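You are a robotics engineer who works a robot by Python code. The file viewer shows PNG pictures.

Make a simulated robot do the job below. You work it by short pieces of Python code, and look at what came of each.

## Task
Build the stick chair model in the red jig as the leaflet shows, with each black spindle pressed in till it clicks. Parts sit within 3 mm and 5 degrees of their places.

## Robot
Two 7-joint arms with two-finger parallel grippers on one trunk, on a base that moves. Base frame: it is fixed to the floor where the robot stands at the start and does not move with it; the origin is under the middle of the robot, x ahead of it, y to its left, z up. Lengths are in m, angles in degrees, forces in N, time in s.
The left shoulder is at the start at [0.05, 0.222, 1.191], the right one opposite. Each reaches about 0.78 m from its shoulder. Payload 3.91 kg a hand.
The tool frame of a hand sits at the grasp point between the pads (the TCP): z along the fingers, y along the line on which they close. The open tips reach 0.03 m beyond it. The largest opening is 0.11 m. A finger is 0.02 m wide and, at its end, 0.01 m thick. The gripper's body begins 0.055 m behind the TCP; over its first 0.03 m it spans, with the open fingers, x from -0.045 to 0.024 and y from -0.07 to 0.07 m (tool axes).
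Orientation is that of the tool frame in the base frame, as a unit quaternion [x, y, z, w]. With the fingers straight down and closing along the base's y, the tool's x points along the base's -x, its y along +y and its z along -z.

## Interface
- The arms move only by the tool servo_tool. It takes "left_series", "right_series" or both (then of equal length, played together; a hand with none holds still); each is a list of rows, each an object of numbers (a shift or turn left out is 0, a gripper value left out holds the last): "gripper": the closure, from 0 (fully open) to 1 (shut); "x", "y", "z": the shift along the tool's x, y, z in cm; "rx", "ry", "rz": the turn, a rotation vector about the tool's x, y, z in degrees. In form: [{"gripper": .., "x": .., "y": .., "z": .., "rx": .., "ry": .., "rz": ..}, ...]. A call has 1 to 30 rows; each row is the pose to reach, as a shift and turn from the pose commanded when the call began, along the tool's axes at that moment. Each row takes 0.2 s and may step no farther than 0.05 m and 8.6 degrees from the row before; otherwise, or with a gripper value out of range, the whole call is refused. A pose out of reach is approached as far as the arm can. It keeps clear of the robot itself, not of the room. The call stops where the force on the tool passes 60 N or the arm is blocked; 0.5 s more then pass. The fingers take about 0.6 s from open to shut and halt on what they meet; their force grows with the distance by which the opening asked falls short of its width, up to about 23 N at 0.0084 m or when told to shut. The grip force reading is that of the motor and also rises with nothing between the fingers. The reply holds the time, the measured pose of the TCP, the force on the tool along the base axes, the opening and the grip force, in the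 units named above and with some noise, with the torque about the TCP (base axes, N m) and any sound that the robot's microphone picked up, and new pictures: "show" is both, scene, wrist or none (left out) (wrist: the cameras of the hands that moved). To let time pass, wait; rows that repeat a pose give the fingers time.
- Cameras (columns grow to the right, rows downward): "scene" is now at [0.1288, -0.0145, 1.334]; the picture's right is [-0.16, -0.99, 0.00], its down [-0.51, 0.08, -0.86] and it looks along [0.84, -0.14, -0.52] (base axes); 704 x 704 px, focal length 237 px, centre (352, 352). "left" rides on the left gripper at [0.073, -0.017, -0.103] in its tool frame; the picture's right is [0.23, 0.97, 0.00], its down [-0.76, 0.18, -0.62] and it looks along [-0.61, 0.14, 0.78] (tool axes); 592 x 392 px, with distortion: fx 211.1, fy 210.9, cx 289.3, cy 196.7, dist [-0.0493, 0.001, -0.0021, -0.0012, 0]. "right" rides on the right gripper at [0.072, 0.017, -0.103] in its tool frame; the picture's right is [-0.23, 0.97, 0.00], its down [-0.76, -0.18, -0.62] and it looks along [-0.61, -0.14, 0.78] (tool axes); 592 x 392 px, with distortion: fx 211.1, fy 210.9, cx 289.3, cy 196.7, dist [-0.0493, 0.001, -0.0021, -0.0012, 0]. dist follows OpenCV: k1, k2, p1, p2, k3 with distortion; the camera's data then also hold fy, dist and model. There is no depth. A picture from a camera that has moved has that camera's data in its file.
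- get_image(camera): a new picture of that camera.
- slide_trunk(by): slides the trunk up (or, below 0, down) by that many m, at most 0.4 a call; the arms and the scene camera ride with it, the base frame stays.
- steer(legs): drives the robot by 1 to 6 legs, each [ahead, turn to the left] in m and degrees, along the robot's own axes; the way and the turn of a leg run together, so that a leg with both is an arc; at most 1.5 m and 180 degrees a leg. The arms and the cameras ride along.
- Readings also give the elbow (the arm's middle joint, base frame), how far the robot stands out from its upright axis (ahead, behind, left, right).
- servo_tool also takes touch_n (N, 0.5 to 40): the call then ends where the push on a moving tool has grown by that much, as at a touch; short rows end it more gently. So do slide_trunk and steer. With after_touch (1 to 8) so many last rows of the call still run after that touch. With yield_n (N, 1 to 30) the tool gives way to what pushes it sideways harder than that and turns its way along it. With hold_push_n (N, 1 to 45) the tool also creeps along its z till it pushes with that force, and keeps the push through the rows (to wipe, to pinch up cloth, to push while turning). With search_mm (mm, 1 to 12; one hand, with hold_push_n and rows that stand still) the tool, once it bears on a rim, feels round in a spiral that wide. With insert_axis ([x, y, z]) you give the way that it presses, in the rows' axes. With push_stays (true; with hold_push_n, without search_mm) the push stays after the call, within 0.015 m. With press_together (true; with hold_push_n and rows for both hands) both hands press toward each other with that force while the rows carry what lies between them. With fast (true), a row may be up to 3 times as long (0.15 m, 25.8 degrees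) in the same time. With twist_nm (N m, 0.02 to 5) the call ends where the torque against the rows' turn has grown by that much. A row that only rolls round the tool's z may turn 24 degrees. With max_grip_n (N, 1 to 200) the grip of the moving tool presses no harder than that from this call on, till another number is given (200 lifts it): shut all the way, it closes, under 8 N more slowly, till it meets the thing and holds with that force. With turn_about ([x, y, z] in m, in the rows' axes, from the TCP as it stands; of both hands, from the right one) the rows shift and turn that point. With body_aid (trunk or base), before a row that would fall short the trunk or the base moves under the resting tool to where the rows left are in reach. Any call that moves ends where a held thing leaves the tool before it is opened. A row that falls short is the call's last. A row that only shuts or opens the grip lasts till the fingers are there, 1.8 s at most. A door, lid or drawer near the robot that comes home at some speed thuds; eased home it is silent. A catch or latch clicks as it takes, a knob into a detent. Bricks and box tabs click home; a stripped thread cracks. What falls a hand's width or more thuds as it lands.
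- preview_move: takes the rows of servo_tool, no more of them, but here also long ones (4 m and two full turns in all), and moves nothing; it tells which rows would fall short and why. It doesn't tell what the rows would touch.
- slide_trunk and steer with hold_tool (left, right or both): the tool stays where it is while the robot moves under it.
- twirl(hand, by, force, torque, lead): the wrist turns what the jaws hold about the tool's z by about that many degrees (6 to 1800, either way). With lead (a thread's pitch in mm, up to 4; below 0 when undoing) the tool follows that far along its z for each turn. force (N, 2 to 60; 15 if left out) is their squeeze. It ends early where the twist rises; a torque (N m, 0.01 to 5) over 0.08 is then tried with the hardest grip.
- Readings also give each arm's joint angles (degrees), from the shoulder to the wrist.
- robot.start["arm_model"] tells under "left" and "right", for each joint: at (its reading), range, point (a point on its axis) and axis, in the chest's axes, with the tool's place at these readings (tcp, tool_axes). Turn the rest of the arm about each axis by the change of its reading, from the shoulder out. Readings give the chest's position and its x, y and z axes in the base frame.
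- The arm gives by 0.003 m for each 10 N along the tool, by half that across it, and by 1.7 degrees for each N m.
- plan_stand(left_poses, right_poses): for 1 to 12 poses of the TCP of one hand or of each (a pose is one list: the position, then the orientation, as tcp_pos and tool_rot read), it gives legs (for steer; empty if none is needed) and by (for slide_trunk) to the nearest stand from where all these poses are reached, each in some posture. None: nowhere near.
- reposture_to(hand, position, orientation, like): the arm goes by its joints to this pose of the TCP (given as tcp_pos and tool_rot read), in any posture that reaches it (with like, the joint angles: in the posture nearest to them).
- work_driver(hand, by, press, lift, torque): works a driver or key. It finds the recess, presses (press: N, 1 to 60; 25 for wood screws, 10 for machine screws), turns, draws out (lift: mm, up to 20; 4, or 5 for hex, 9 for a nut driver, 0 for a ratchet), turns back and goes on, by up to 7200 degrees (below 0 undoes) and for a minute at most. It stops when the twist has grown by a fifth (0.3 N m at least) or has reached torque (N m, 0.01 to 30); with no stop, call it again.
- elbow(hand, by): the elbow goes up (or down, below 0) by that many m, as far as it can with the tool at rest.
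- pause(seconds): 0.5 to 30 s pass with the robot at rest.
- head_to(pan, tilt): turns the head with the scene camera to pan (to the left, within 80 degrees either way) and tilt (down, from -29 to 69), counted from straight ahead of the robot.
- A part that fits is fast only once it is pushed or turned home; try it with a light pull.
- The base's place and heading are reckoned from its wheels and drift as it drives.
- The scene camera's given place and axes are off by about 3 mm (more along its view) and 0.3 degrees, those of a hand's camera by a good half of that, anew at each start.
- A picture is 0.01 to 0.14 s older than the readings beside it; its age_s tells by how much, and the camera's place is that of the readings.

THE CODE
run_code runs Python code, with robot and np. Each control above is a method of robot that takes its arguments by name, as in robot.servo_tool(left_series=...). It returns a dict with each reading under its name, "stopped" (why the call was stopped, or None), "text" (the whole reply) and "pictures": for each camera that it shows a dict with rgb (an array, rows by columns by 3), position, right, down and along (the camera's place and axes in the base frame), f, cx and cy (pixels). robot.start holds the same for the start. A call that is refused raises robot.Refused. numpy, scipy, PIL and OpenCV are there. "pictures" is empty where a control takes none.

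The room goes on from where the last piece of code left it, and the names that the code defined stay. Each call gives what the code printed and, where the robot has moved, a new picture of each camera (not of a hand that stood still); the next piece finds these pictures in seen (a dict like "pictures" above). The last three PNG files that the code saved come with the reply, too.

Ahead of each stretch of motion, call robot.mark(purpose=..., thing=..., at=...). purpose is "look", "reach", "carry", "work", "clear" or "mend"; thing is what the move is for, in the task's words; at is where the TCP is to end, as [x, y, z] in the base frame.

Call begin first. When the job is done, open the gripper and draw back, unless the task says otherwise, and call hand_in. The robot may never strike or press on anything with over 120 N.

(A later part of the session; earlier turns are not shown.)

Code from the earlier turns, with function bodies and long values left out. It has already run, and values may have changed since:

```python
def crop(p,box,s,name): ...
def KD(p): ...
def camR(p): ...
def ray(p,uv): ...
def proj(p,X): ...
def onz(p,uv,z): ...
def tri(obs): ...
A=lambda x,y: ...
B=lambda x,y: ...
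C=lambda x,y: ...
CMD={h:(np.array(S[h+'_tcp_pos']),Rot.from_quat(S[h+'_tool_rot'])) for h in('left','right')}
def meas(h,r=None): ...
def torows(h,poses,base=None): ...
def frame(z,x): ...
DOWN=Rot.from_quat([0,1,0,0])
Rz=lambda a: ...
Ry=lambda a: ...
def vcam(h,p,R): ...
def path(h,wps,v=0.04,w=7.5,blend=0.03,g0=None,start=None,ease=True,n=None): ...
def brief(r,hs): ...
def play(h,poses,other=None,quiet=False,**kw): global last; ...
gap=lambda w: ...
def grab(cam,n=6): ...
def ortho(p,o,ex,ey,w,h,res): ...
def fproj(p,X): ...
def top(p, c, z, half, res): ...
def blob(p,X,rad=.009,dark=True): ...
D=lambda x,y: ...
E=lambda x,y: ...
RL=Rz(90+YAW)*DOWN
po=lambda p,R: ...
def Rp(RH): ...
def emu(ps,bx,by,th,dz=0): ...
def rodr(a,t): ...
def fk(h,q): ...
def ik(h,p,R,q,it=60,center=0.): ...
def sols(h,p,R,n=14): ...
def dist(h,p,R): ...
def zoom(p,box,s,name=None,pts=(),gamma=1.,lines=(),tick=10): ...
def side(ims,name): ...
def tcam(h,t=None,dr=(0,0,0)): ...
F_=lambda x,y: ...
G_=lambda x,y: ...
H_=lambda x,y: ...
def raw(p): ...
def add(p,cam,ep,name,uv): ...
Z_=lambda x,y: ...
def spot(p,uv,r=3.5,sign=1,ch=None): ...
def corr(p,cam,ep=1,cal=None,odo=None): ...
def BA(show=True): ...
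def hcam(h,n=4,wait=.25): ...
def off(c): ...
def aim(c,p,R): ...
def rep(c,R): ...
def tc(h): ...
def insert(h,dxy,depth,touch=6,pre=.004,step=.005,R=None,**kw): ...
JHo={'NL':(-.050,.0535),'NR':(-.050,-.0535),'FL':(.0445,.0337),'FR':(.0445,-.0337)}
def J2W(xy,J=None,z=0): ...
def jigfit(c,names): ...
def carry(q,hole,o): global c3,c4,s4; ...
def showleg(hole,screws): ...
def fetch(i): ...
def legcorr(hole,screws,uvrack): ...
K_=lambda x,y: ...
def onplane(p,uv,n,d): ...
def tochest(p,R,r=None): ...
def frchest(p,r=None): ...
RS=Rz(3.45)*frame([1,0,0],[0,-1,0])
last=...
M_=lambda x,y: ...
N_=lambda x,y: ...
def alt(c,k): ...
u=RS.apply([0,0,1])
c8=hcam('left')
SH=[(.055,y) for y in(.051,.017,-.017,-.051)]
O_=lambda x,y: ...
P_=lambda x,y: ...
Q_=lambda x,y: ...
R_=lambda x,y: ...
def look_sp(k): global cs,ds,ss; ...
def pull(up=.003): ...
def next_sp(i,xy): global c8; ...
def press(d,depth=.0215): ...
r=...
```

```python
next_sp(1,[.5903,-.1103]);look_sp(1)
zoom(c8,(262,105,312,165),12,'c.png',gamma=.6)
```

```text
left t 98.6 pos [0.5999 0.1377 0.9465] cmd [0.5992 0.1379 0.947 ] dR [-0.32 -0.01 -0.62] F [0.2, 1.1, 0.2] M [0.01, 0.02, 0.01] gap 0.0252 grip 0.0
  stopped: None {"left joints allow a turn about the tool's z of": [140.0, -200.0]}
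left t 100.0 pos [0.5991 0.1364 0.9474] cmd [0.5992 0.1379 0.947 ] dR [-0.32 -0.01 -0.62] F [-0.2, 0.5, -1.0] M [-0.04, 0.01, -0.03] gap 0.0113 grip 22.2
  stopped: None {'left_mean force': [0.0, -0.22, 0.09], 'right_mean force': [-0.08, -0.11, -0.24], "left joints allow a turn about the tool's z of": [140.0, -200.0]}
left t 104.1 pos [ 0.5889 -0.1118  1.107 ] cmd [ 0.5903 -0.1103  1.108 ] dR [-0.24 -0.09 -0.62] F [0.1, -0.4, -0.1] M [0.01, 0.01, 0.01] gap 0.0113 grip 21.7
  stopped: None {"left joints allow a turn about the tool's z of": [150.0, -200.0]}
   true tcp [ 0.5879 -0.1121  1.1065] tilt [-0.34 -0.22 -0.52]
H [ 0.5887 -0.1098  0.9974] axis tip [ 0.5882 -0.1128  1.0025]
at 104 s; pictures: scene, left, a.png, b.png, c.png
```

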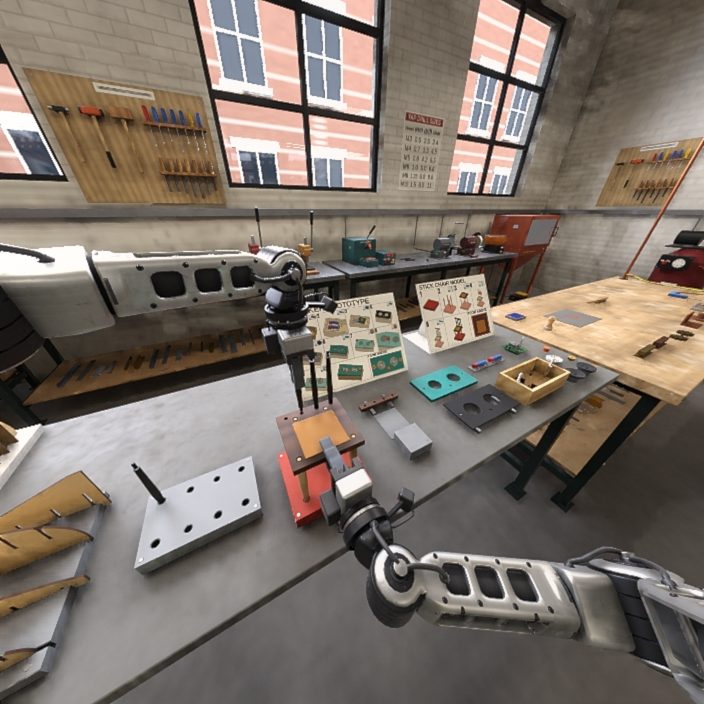

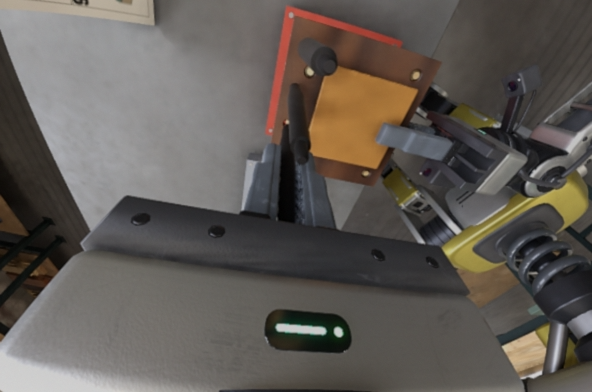

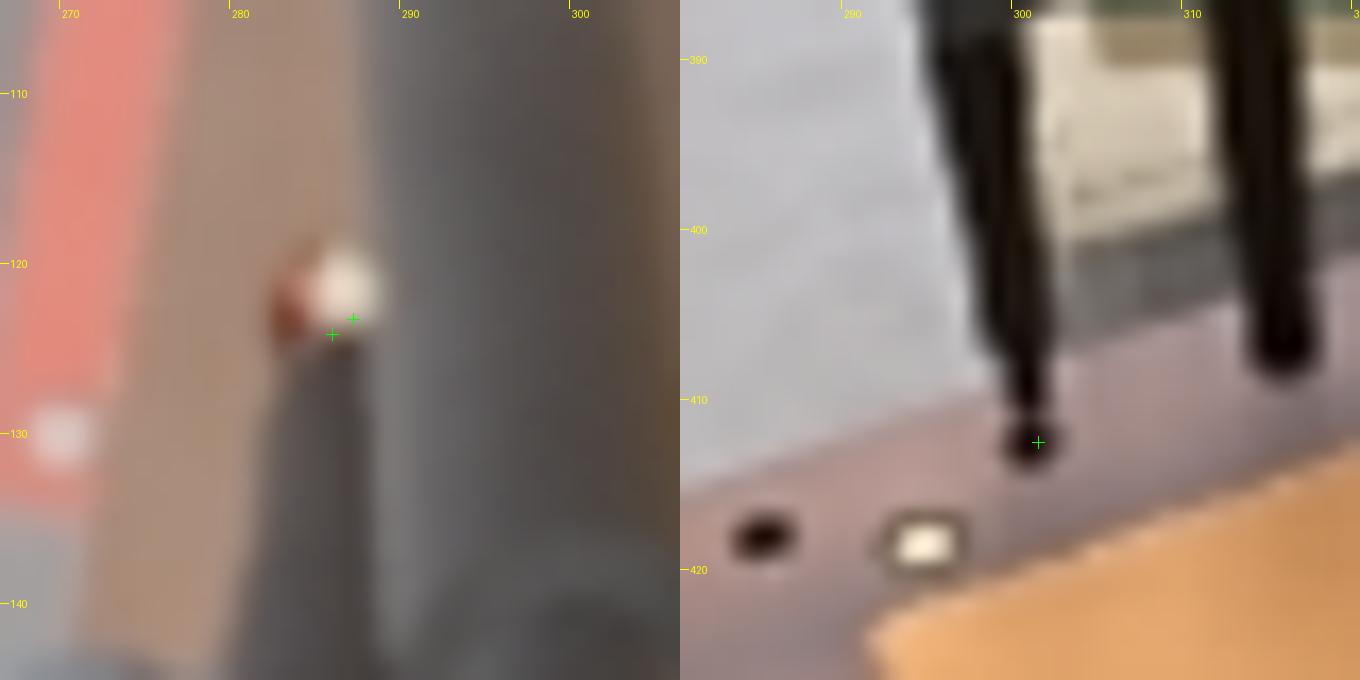

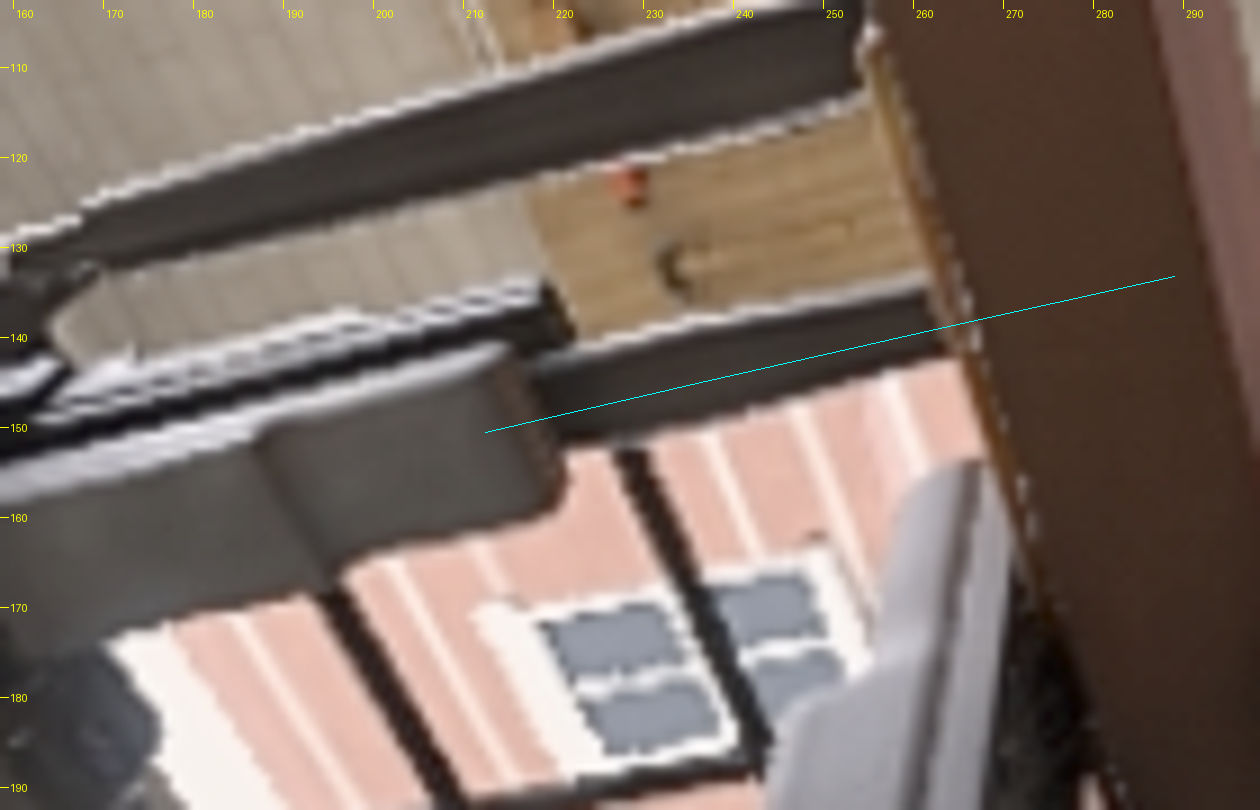

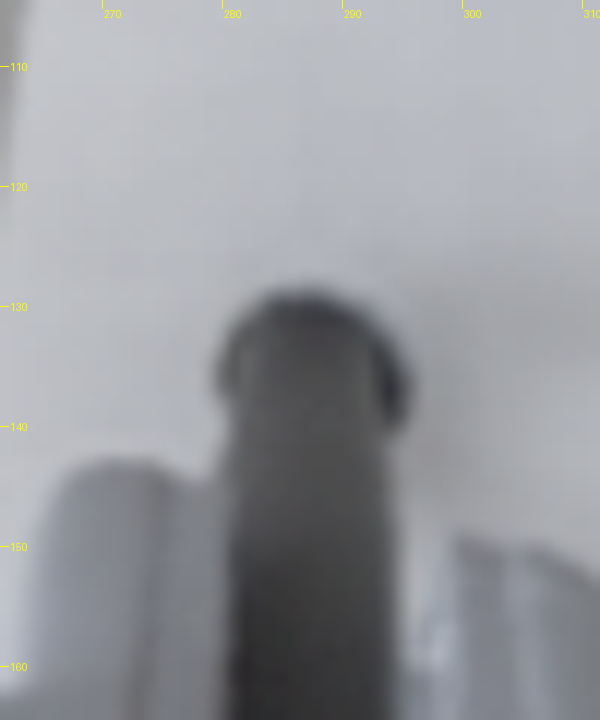

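```python
r=press((.0003,0),.021)
if r.get('heard'):
    r=pull(meas('left')[0][2]-CMD['left'][0][2]+.0018)
    if r['left_mean force'][2]<-.7:
        next_sp(0,[.5884,-.0762]);look_sp(0)
        zoom(c8,(262,105,312,165),12,'c.png',gamma=.6)
```

```text
left t 106.1 pos [ 0.5893 -0.1125  1.0889] cmd [ 0.5906 -0.1103  1.087 ] dR [-0.32 -0.01 -0.62] F [-1.5, 0.3, 4.2] M [0.06, 0.05, -0.01] gap 0.0113 grip 21.8
  stopped: None {"left joints allow a turn about the tool's z of": [150.0, -200.0], 'heard': 'snap'}
sank 0.018100000000000005 heard snap right F [0.9, 0.1, -0.6]
pull: rose 0.0004 [-0.14, 0.3, -1.0] [-0.6, 0.0, -1.6] [-0.34, 0.05, -0.6] [0.02, 0.02, -0.03] None
left t 111.3 pos [0.5968 0.1863 0.9458] cmd [0.5964 0.1876 0.947 ] dR [ 0.   -0.16 -0.46] F [-0.3, -0.7, 0.0] M [0.01, 0.0, -0.01] gap 0.0247 grip 0.1
  stopped: None {"left joints allow a turn about the tool's z of": [130.0, -200.0]}
left t 112.4 pos [0.5969 0.1863 0.9458] cmd [0.5964 0.1876 0.947 ] dR [ 0.   -0.16 -0.46] F [-0.2, -0.2, 0.0] M [0.02, -0.02, 0.01] gap 0.0113 grip 22.8
  stopped: None {'left_mean force': [-0.07, 0.04, 0.29], 'right_mean force': [-0.25, -0.16, -0.53], "left joints allow a turn about the tool's z of": [130.0, -200.0]}
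left t 116.4 pos [ 0.5859 -0.0778  1.1075] cmd [ 0.5884 -0.0762  1.108 ] dR [ 0.   -0.16 -0.46] F [-0.2, 0.2, -0.5] M [0.01, 0.0, 0.02] gap 0.0113 grip 23.2
  stopped: None {"left joints allow a turn about the tool's z of": [160.0, -200.0]}
   true tcp [ 0.5864 -0.0766  1.1061] tilt [-0.02 -0.19 -0.66]
H [ 0.5867 -0.0759  0.9974] axis tip [ 0.5867 -0.0766  1.0021]
at 116 s; pictures: scene, left, a.png, b.png, c.png
```

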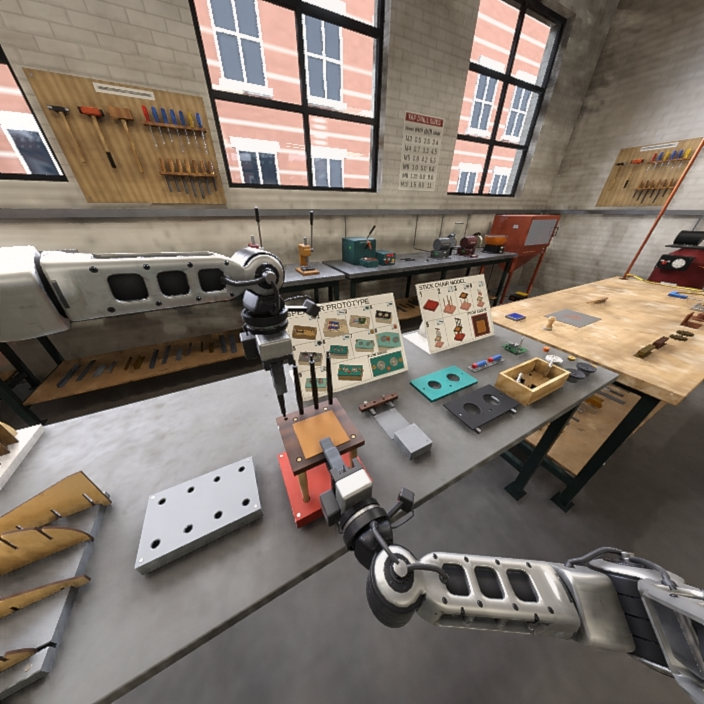

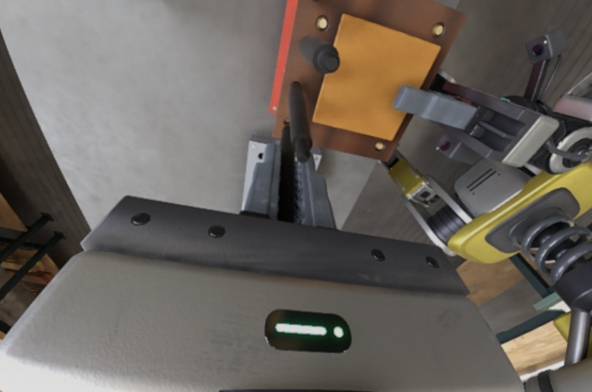

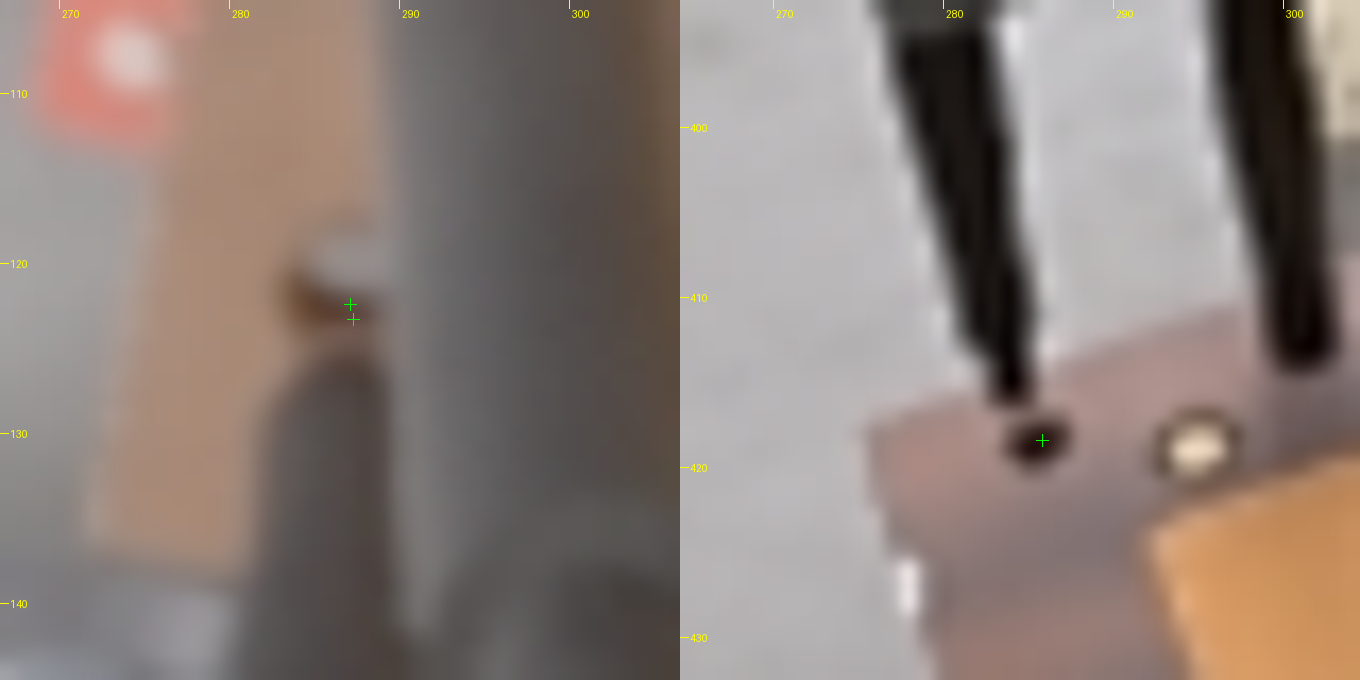

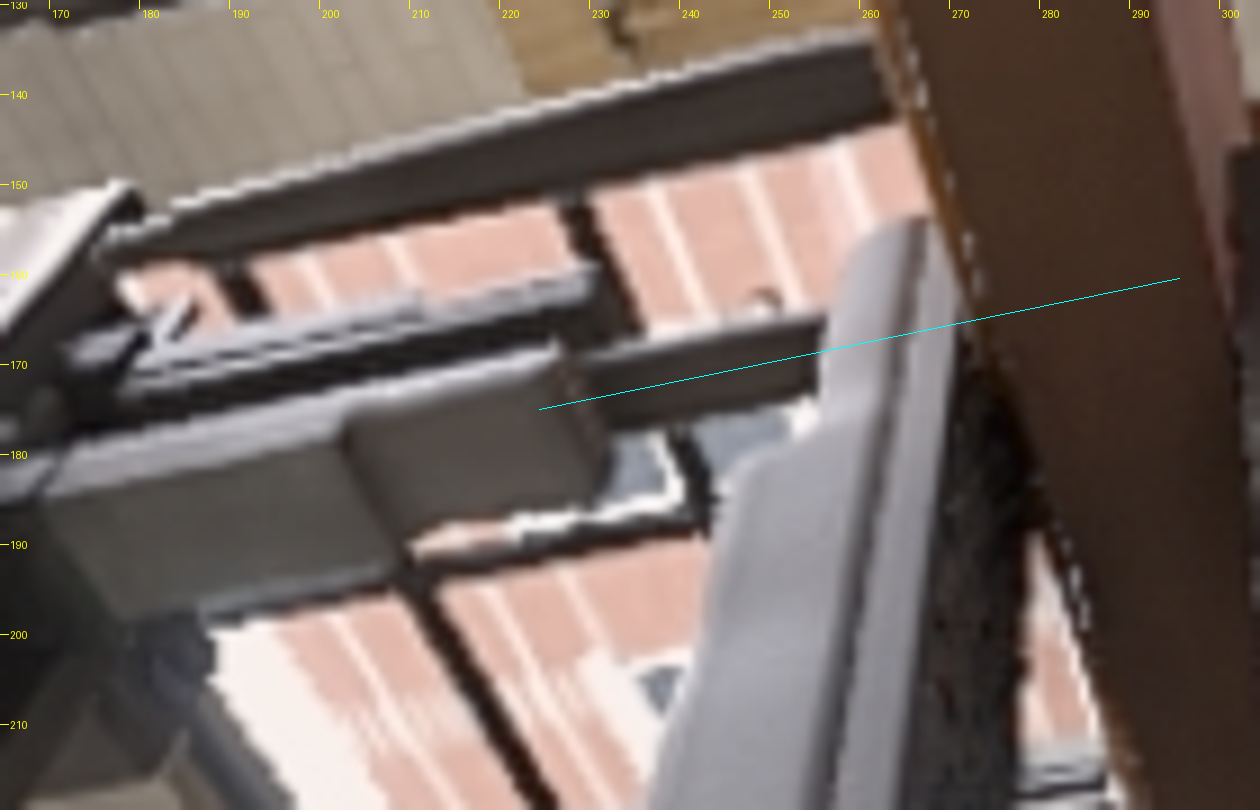

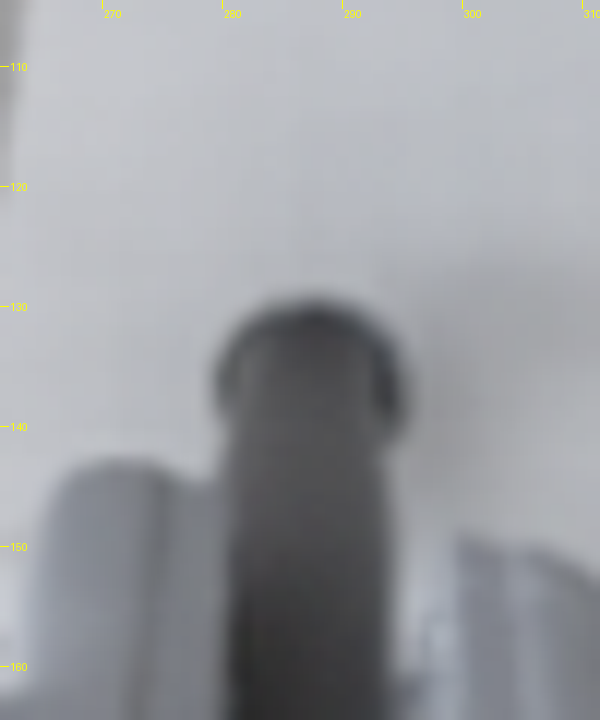

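```python
r=press((-.0002,-.0018),.0215)
if r.get('heard'):
    r=pull(meas('left')[0][2]-CMD['left'][0][2]+.002)
look_sp(0)
print(last['right_joint angles'],last['left_joint angles'])
```

```text
left t 118.5 pos [ 0.5863 -0.0792  1.0872] cmd [ 0.5882 -0.078   1.0865] dR [ 0.09 -0.24 -0.46] F [0.1, 1.3, 3.2] M [0.05, 0.02, -0.01] gap 0.0113 grip 23.2
  stopped: None {"left joints allow a turn about the tool's z of": [160.0, -200.0], 'heard': 'snap'}
sank 0.020299999999999985 heard snap right F [0.0, -0.3, 0.0]
pull: rose 0.0004 [0.83, 0.16, -1.27] [0.3, -0.7, -1.4] [-0.72, 0.16, -0.12] [0.03, -0.03, -0.01] None
   true tcp [ 0.5864 -0.0793  1.0876] tilt [ 0.04 -0.28 -0.53]
H [ 0.5867 -0.0759  0.9974] axis tip [ 0.5869 -0.0793  0.9837]
[20.7, 31.0, -75.1, 120.7, -59.5, -59.9, -5.7] [106.3, 17.9, -105.6, 78.7, -72.9, 83.2, -14.6]
at 119 s; pictures: scene, left, a.png, b.png
```

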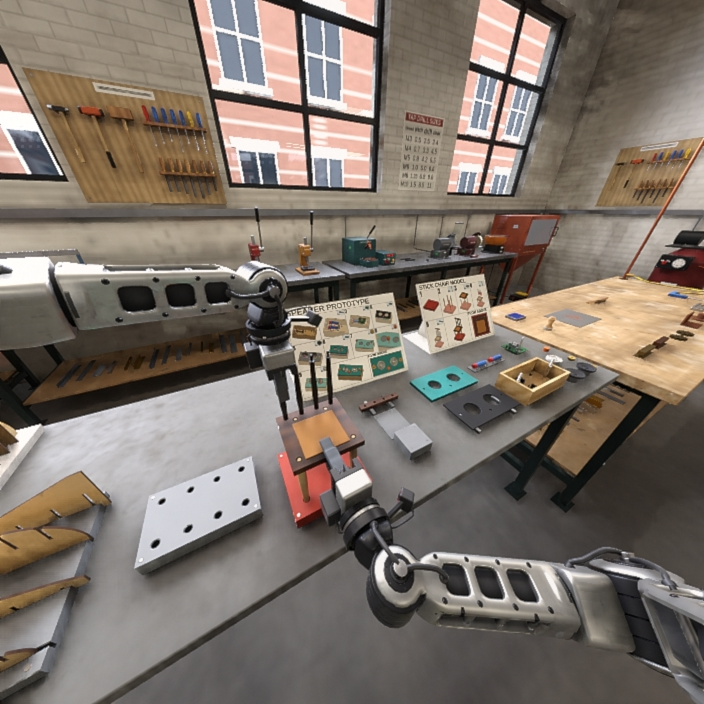

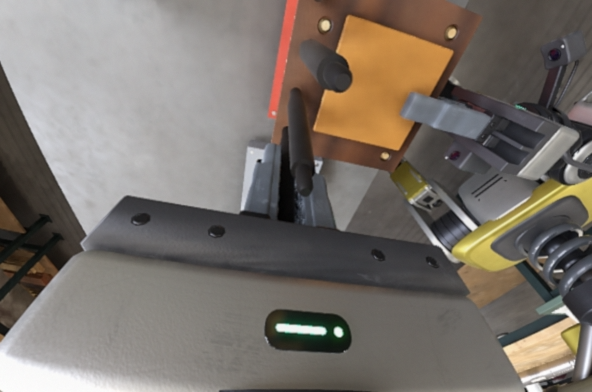

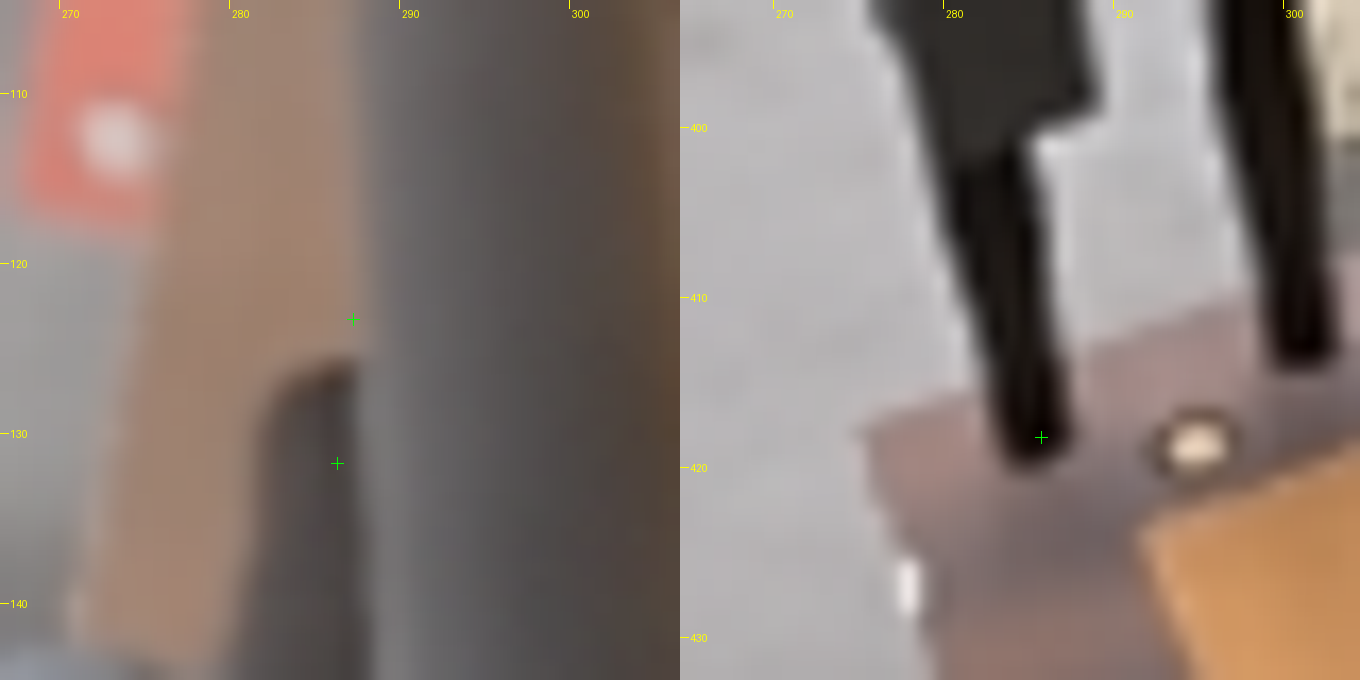

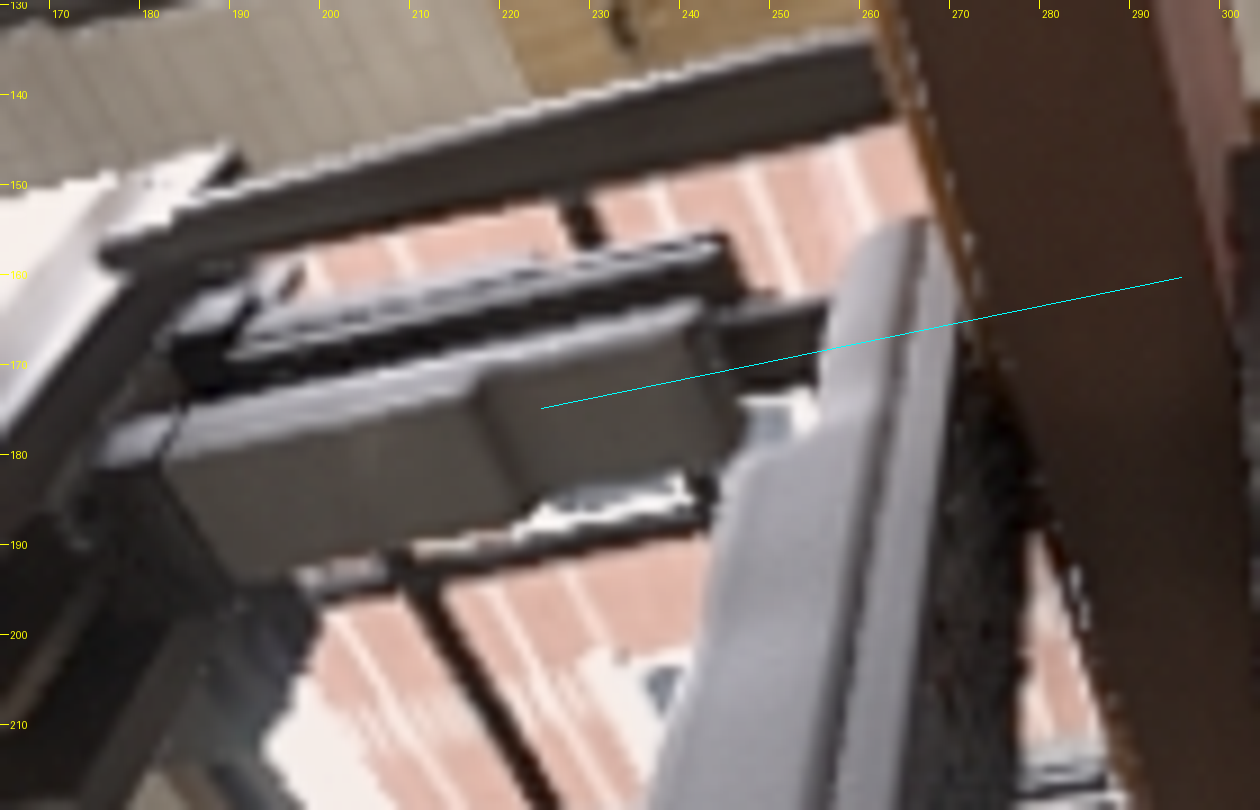

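```python
bx,by,th=last['robot x, y, heading'];dth=11;dl=.07
nb=np.array([bx,by,0])+Rz(th+dth/2).apply([dl,0,0])
RV=Rz(90+3.4)*DOWN
goal=np.array([.675,-.366,.98])
pre=Rz(-dth).apply(goal-nb)+[bx,by,0];Rpre=Rz(-dth)*RV;print(pre)
p,R=CMD['right']
wr=[(p-u*.06,RS,None),(np.array([.41,-.24,1.0]),Ry(10)*RS,None),(pre,Rpre,gap(.045))]
pr=path('right',wr,v=[.018,.03,.035],blend=.02,g0=gap(.036));print(len(pr))
pL,_=CMD['left']
pl=path('left',[(pL+[0,0,.03],RL,None),(pL+[-.002,.05,.035],RL,None),([.55,.08,1.16],RL,None)],v=[.012,.015,.02],blend=.025,n=len(pr),g0=gap(.028))
print(robot.preview_move(right_series=torows('right',pr),left_series=torows('left',pl))['text'])
fut=[(Rz(-dth).apply(np.array(g_)-nb)+[bx,by,0],Rpre,None) for g_ in([.682,-.363,.874],[.66,-.35,1.18],[.59,-.127,1.18],[.59,-.127,1.14])]
print(robot.preview_move(right_series=torows('right',pr+fut))['text'])
```

```text
[ 0.531  -0.4474  0.98  ]
19
every row is in reach
every row is in reach
at 119 s; pictures: scene
```

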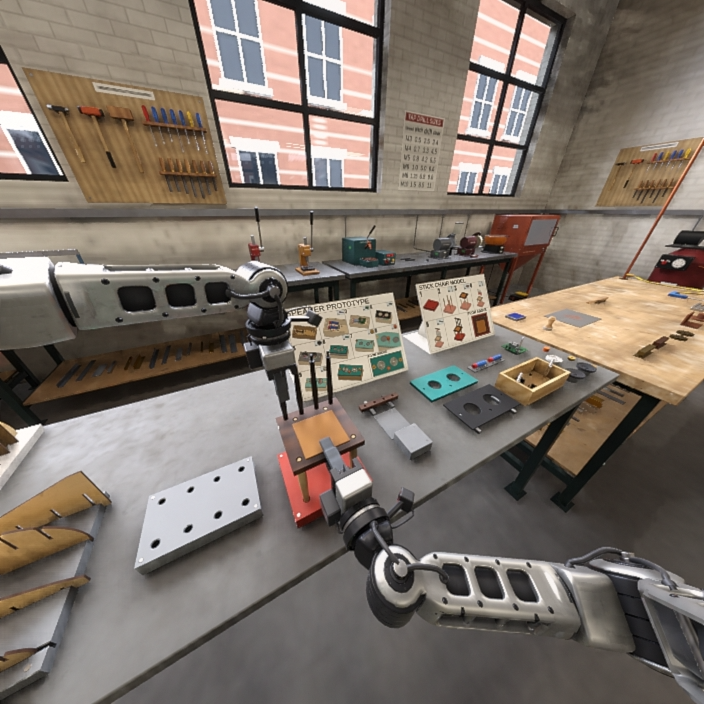

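```python
robot.mark(purpose='clear',thing='seat',at=(p-u*.06).tolist())
play('right',[(p,R,gap(.036))],other=[(pL-[0,0,.001],RL,gap(.028))],quiet=True)
robot.mark(purpose='reach',thing='top rail',at=[.682,-.363,.875])
r=play('right',pr,other=pl);print(r['right_joint angles'],r['right_elbow'])
s12=corr(grab('scene',6),'scene');d7=hcam('right');rep(d7,Rpre)
zoom(s12,(255,335,385,480),9,'a.png',fproj(s12,np.array([J2W(x,z=.1277+.14) for x in SH])))
```

```text
right t 124.4 pos [ 0.5293 -0.4469  0.978 ] cmd [ 0.531  -0.4474  0.98  ] dR [0.26 0.23 0.38] F [1.1, 0.8, -0.1] M [0.0, -0.01, -0.03] gap 0.0448 grip 0.0
left t 124.4 pos [0.5504 0.078  1.1604] cmd [0.55 0.08 1.16] dR [ 0.09 -0.24 -0.46] F [0.1, 0.3, 0.7] M [-0.01, -0.01, 0.0] gap 0.028 grip 0.1
  stopped: None {"left joints allow a turn about the tool's z of": [150.0, -200.0], "right joints allow a turn about the tool's z of": [250.0, -100.0]}
[71.2, 42.9, -69.9, 70.5, 75.2, -92.2, -72.7] [0.2422, -0.4781, 1.1614]
   true tcp [ 0.529  -0.4471  0.9776] tilt [0.18 0.42 0.28]
at 124 s; pictures: scene, right, left, a.png
```

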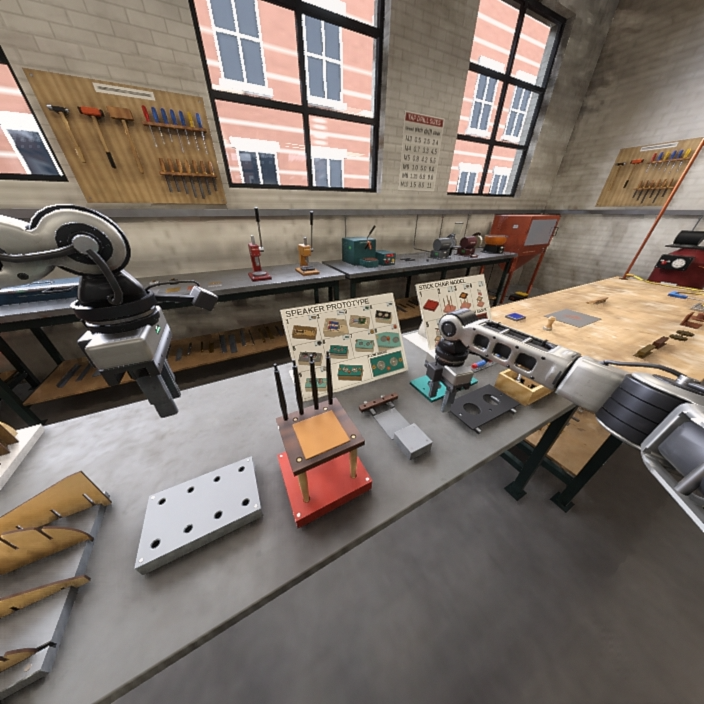

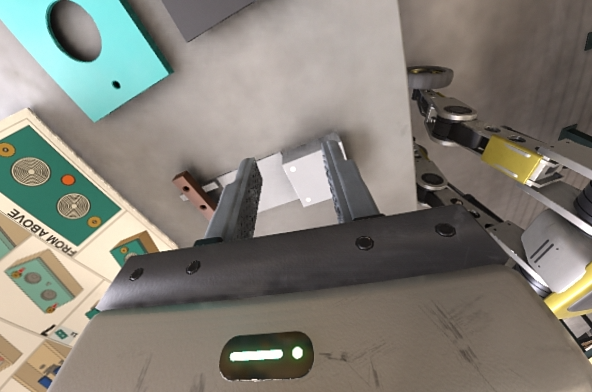

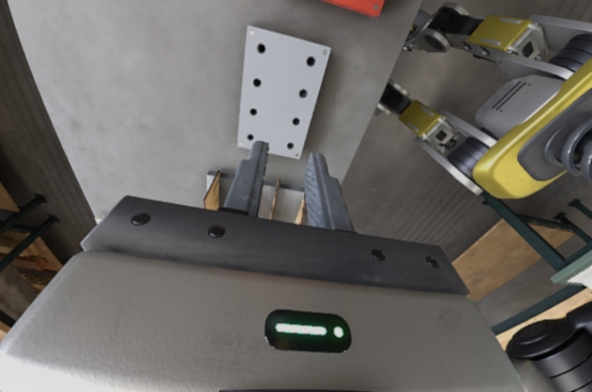

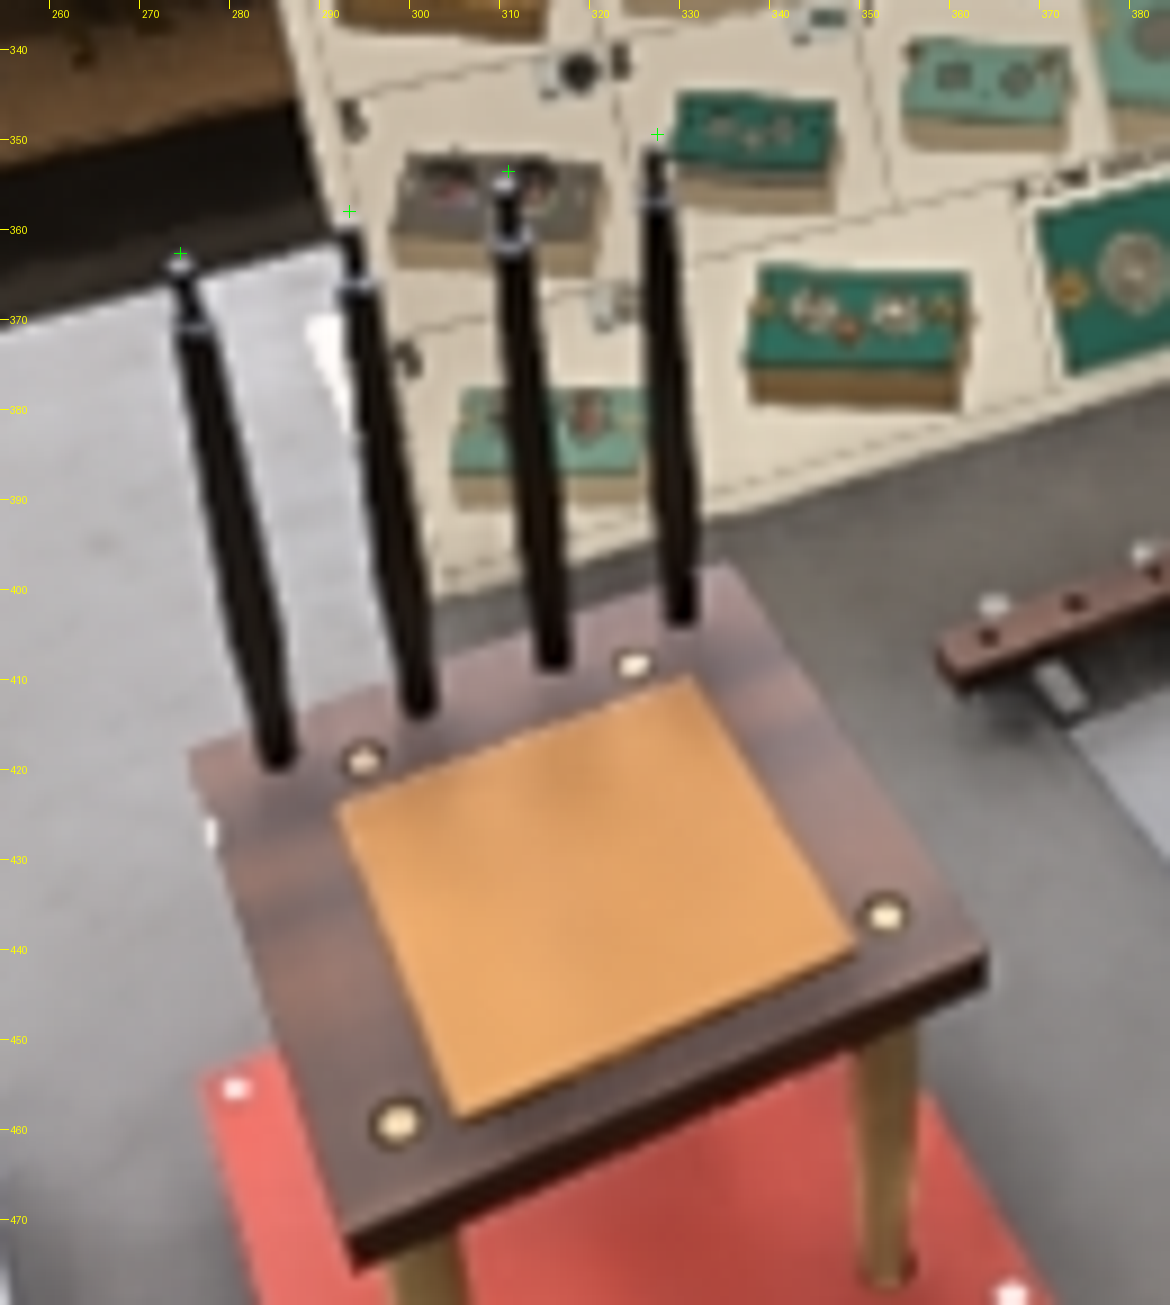

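```python
r=robot.steer(legs=[[dl,dth]]);last=r
for h in CMD: CMD[h]=meas(h)
brief(r,['left','right']);print(r['robot x, y, heading'])
d8=hcam('right',5,.5);rep(d8,RV);s13=corr(grab('scene',6),'scene')
RAIL=np.array([.682,-.363,.860,3.4])
RH_=[(0,y) for y in(.051,.017,-.017,-.051)]
zoom(d8,(210,50,370,200),9,'a.png',fproj(d8,np.array([J2W(x,RAIL) for x in RH_])))
u0,v0=fproj(s13,J2W((0,0),z=.13))[0].astype(int)
zoom(s13,(u0-75,v0-95,u0+65,v0+95),7,'b.png',fproj(s13,np.array([J2W(x,z=.1277+.137) for x in SH]+[J2W(x,z=.126) for x in JHo.values()])))
```

```text
left t 125.8 pos [0.5922 0.154  1.1605] cmd [0.5922 0.154  1.1605] dR [0. 0. 0.] F [1.5, -0.3, -0.2] M [-0.01, -0.01, -0.03] gap 0.028 grip 0.0
right t 125.8 pos [ 0.6729 -0.3662  0.9783] cmd [ 0.6729 -0.3662  0.9783] dR [0. 0. 0.] F [-0.4, -1.1, -0.6] M [0.0, 0.0, 0.04] gap 0.0448 grip 0.1
[0.1534, -0.0259, -3.6]
   true tcp [ 0.6729 -0.3664  0.9769] tilt [ 0.15  0.59 -0.16]
at 126 s; pictures: scene, right, left, a.png, b.png
```

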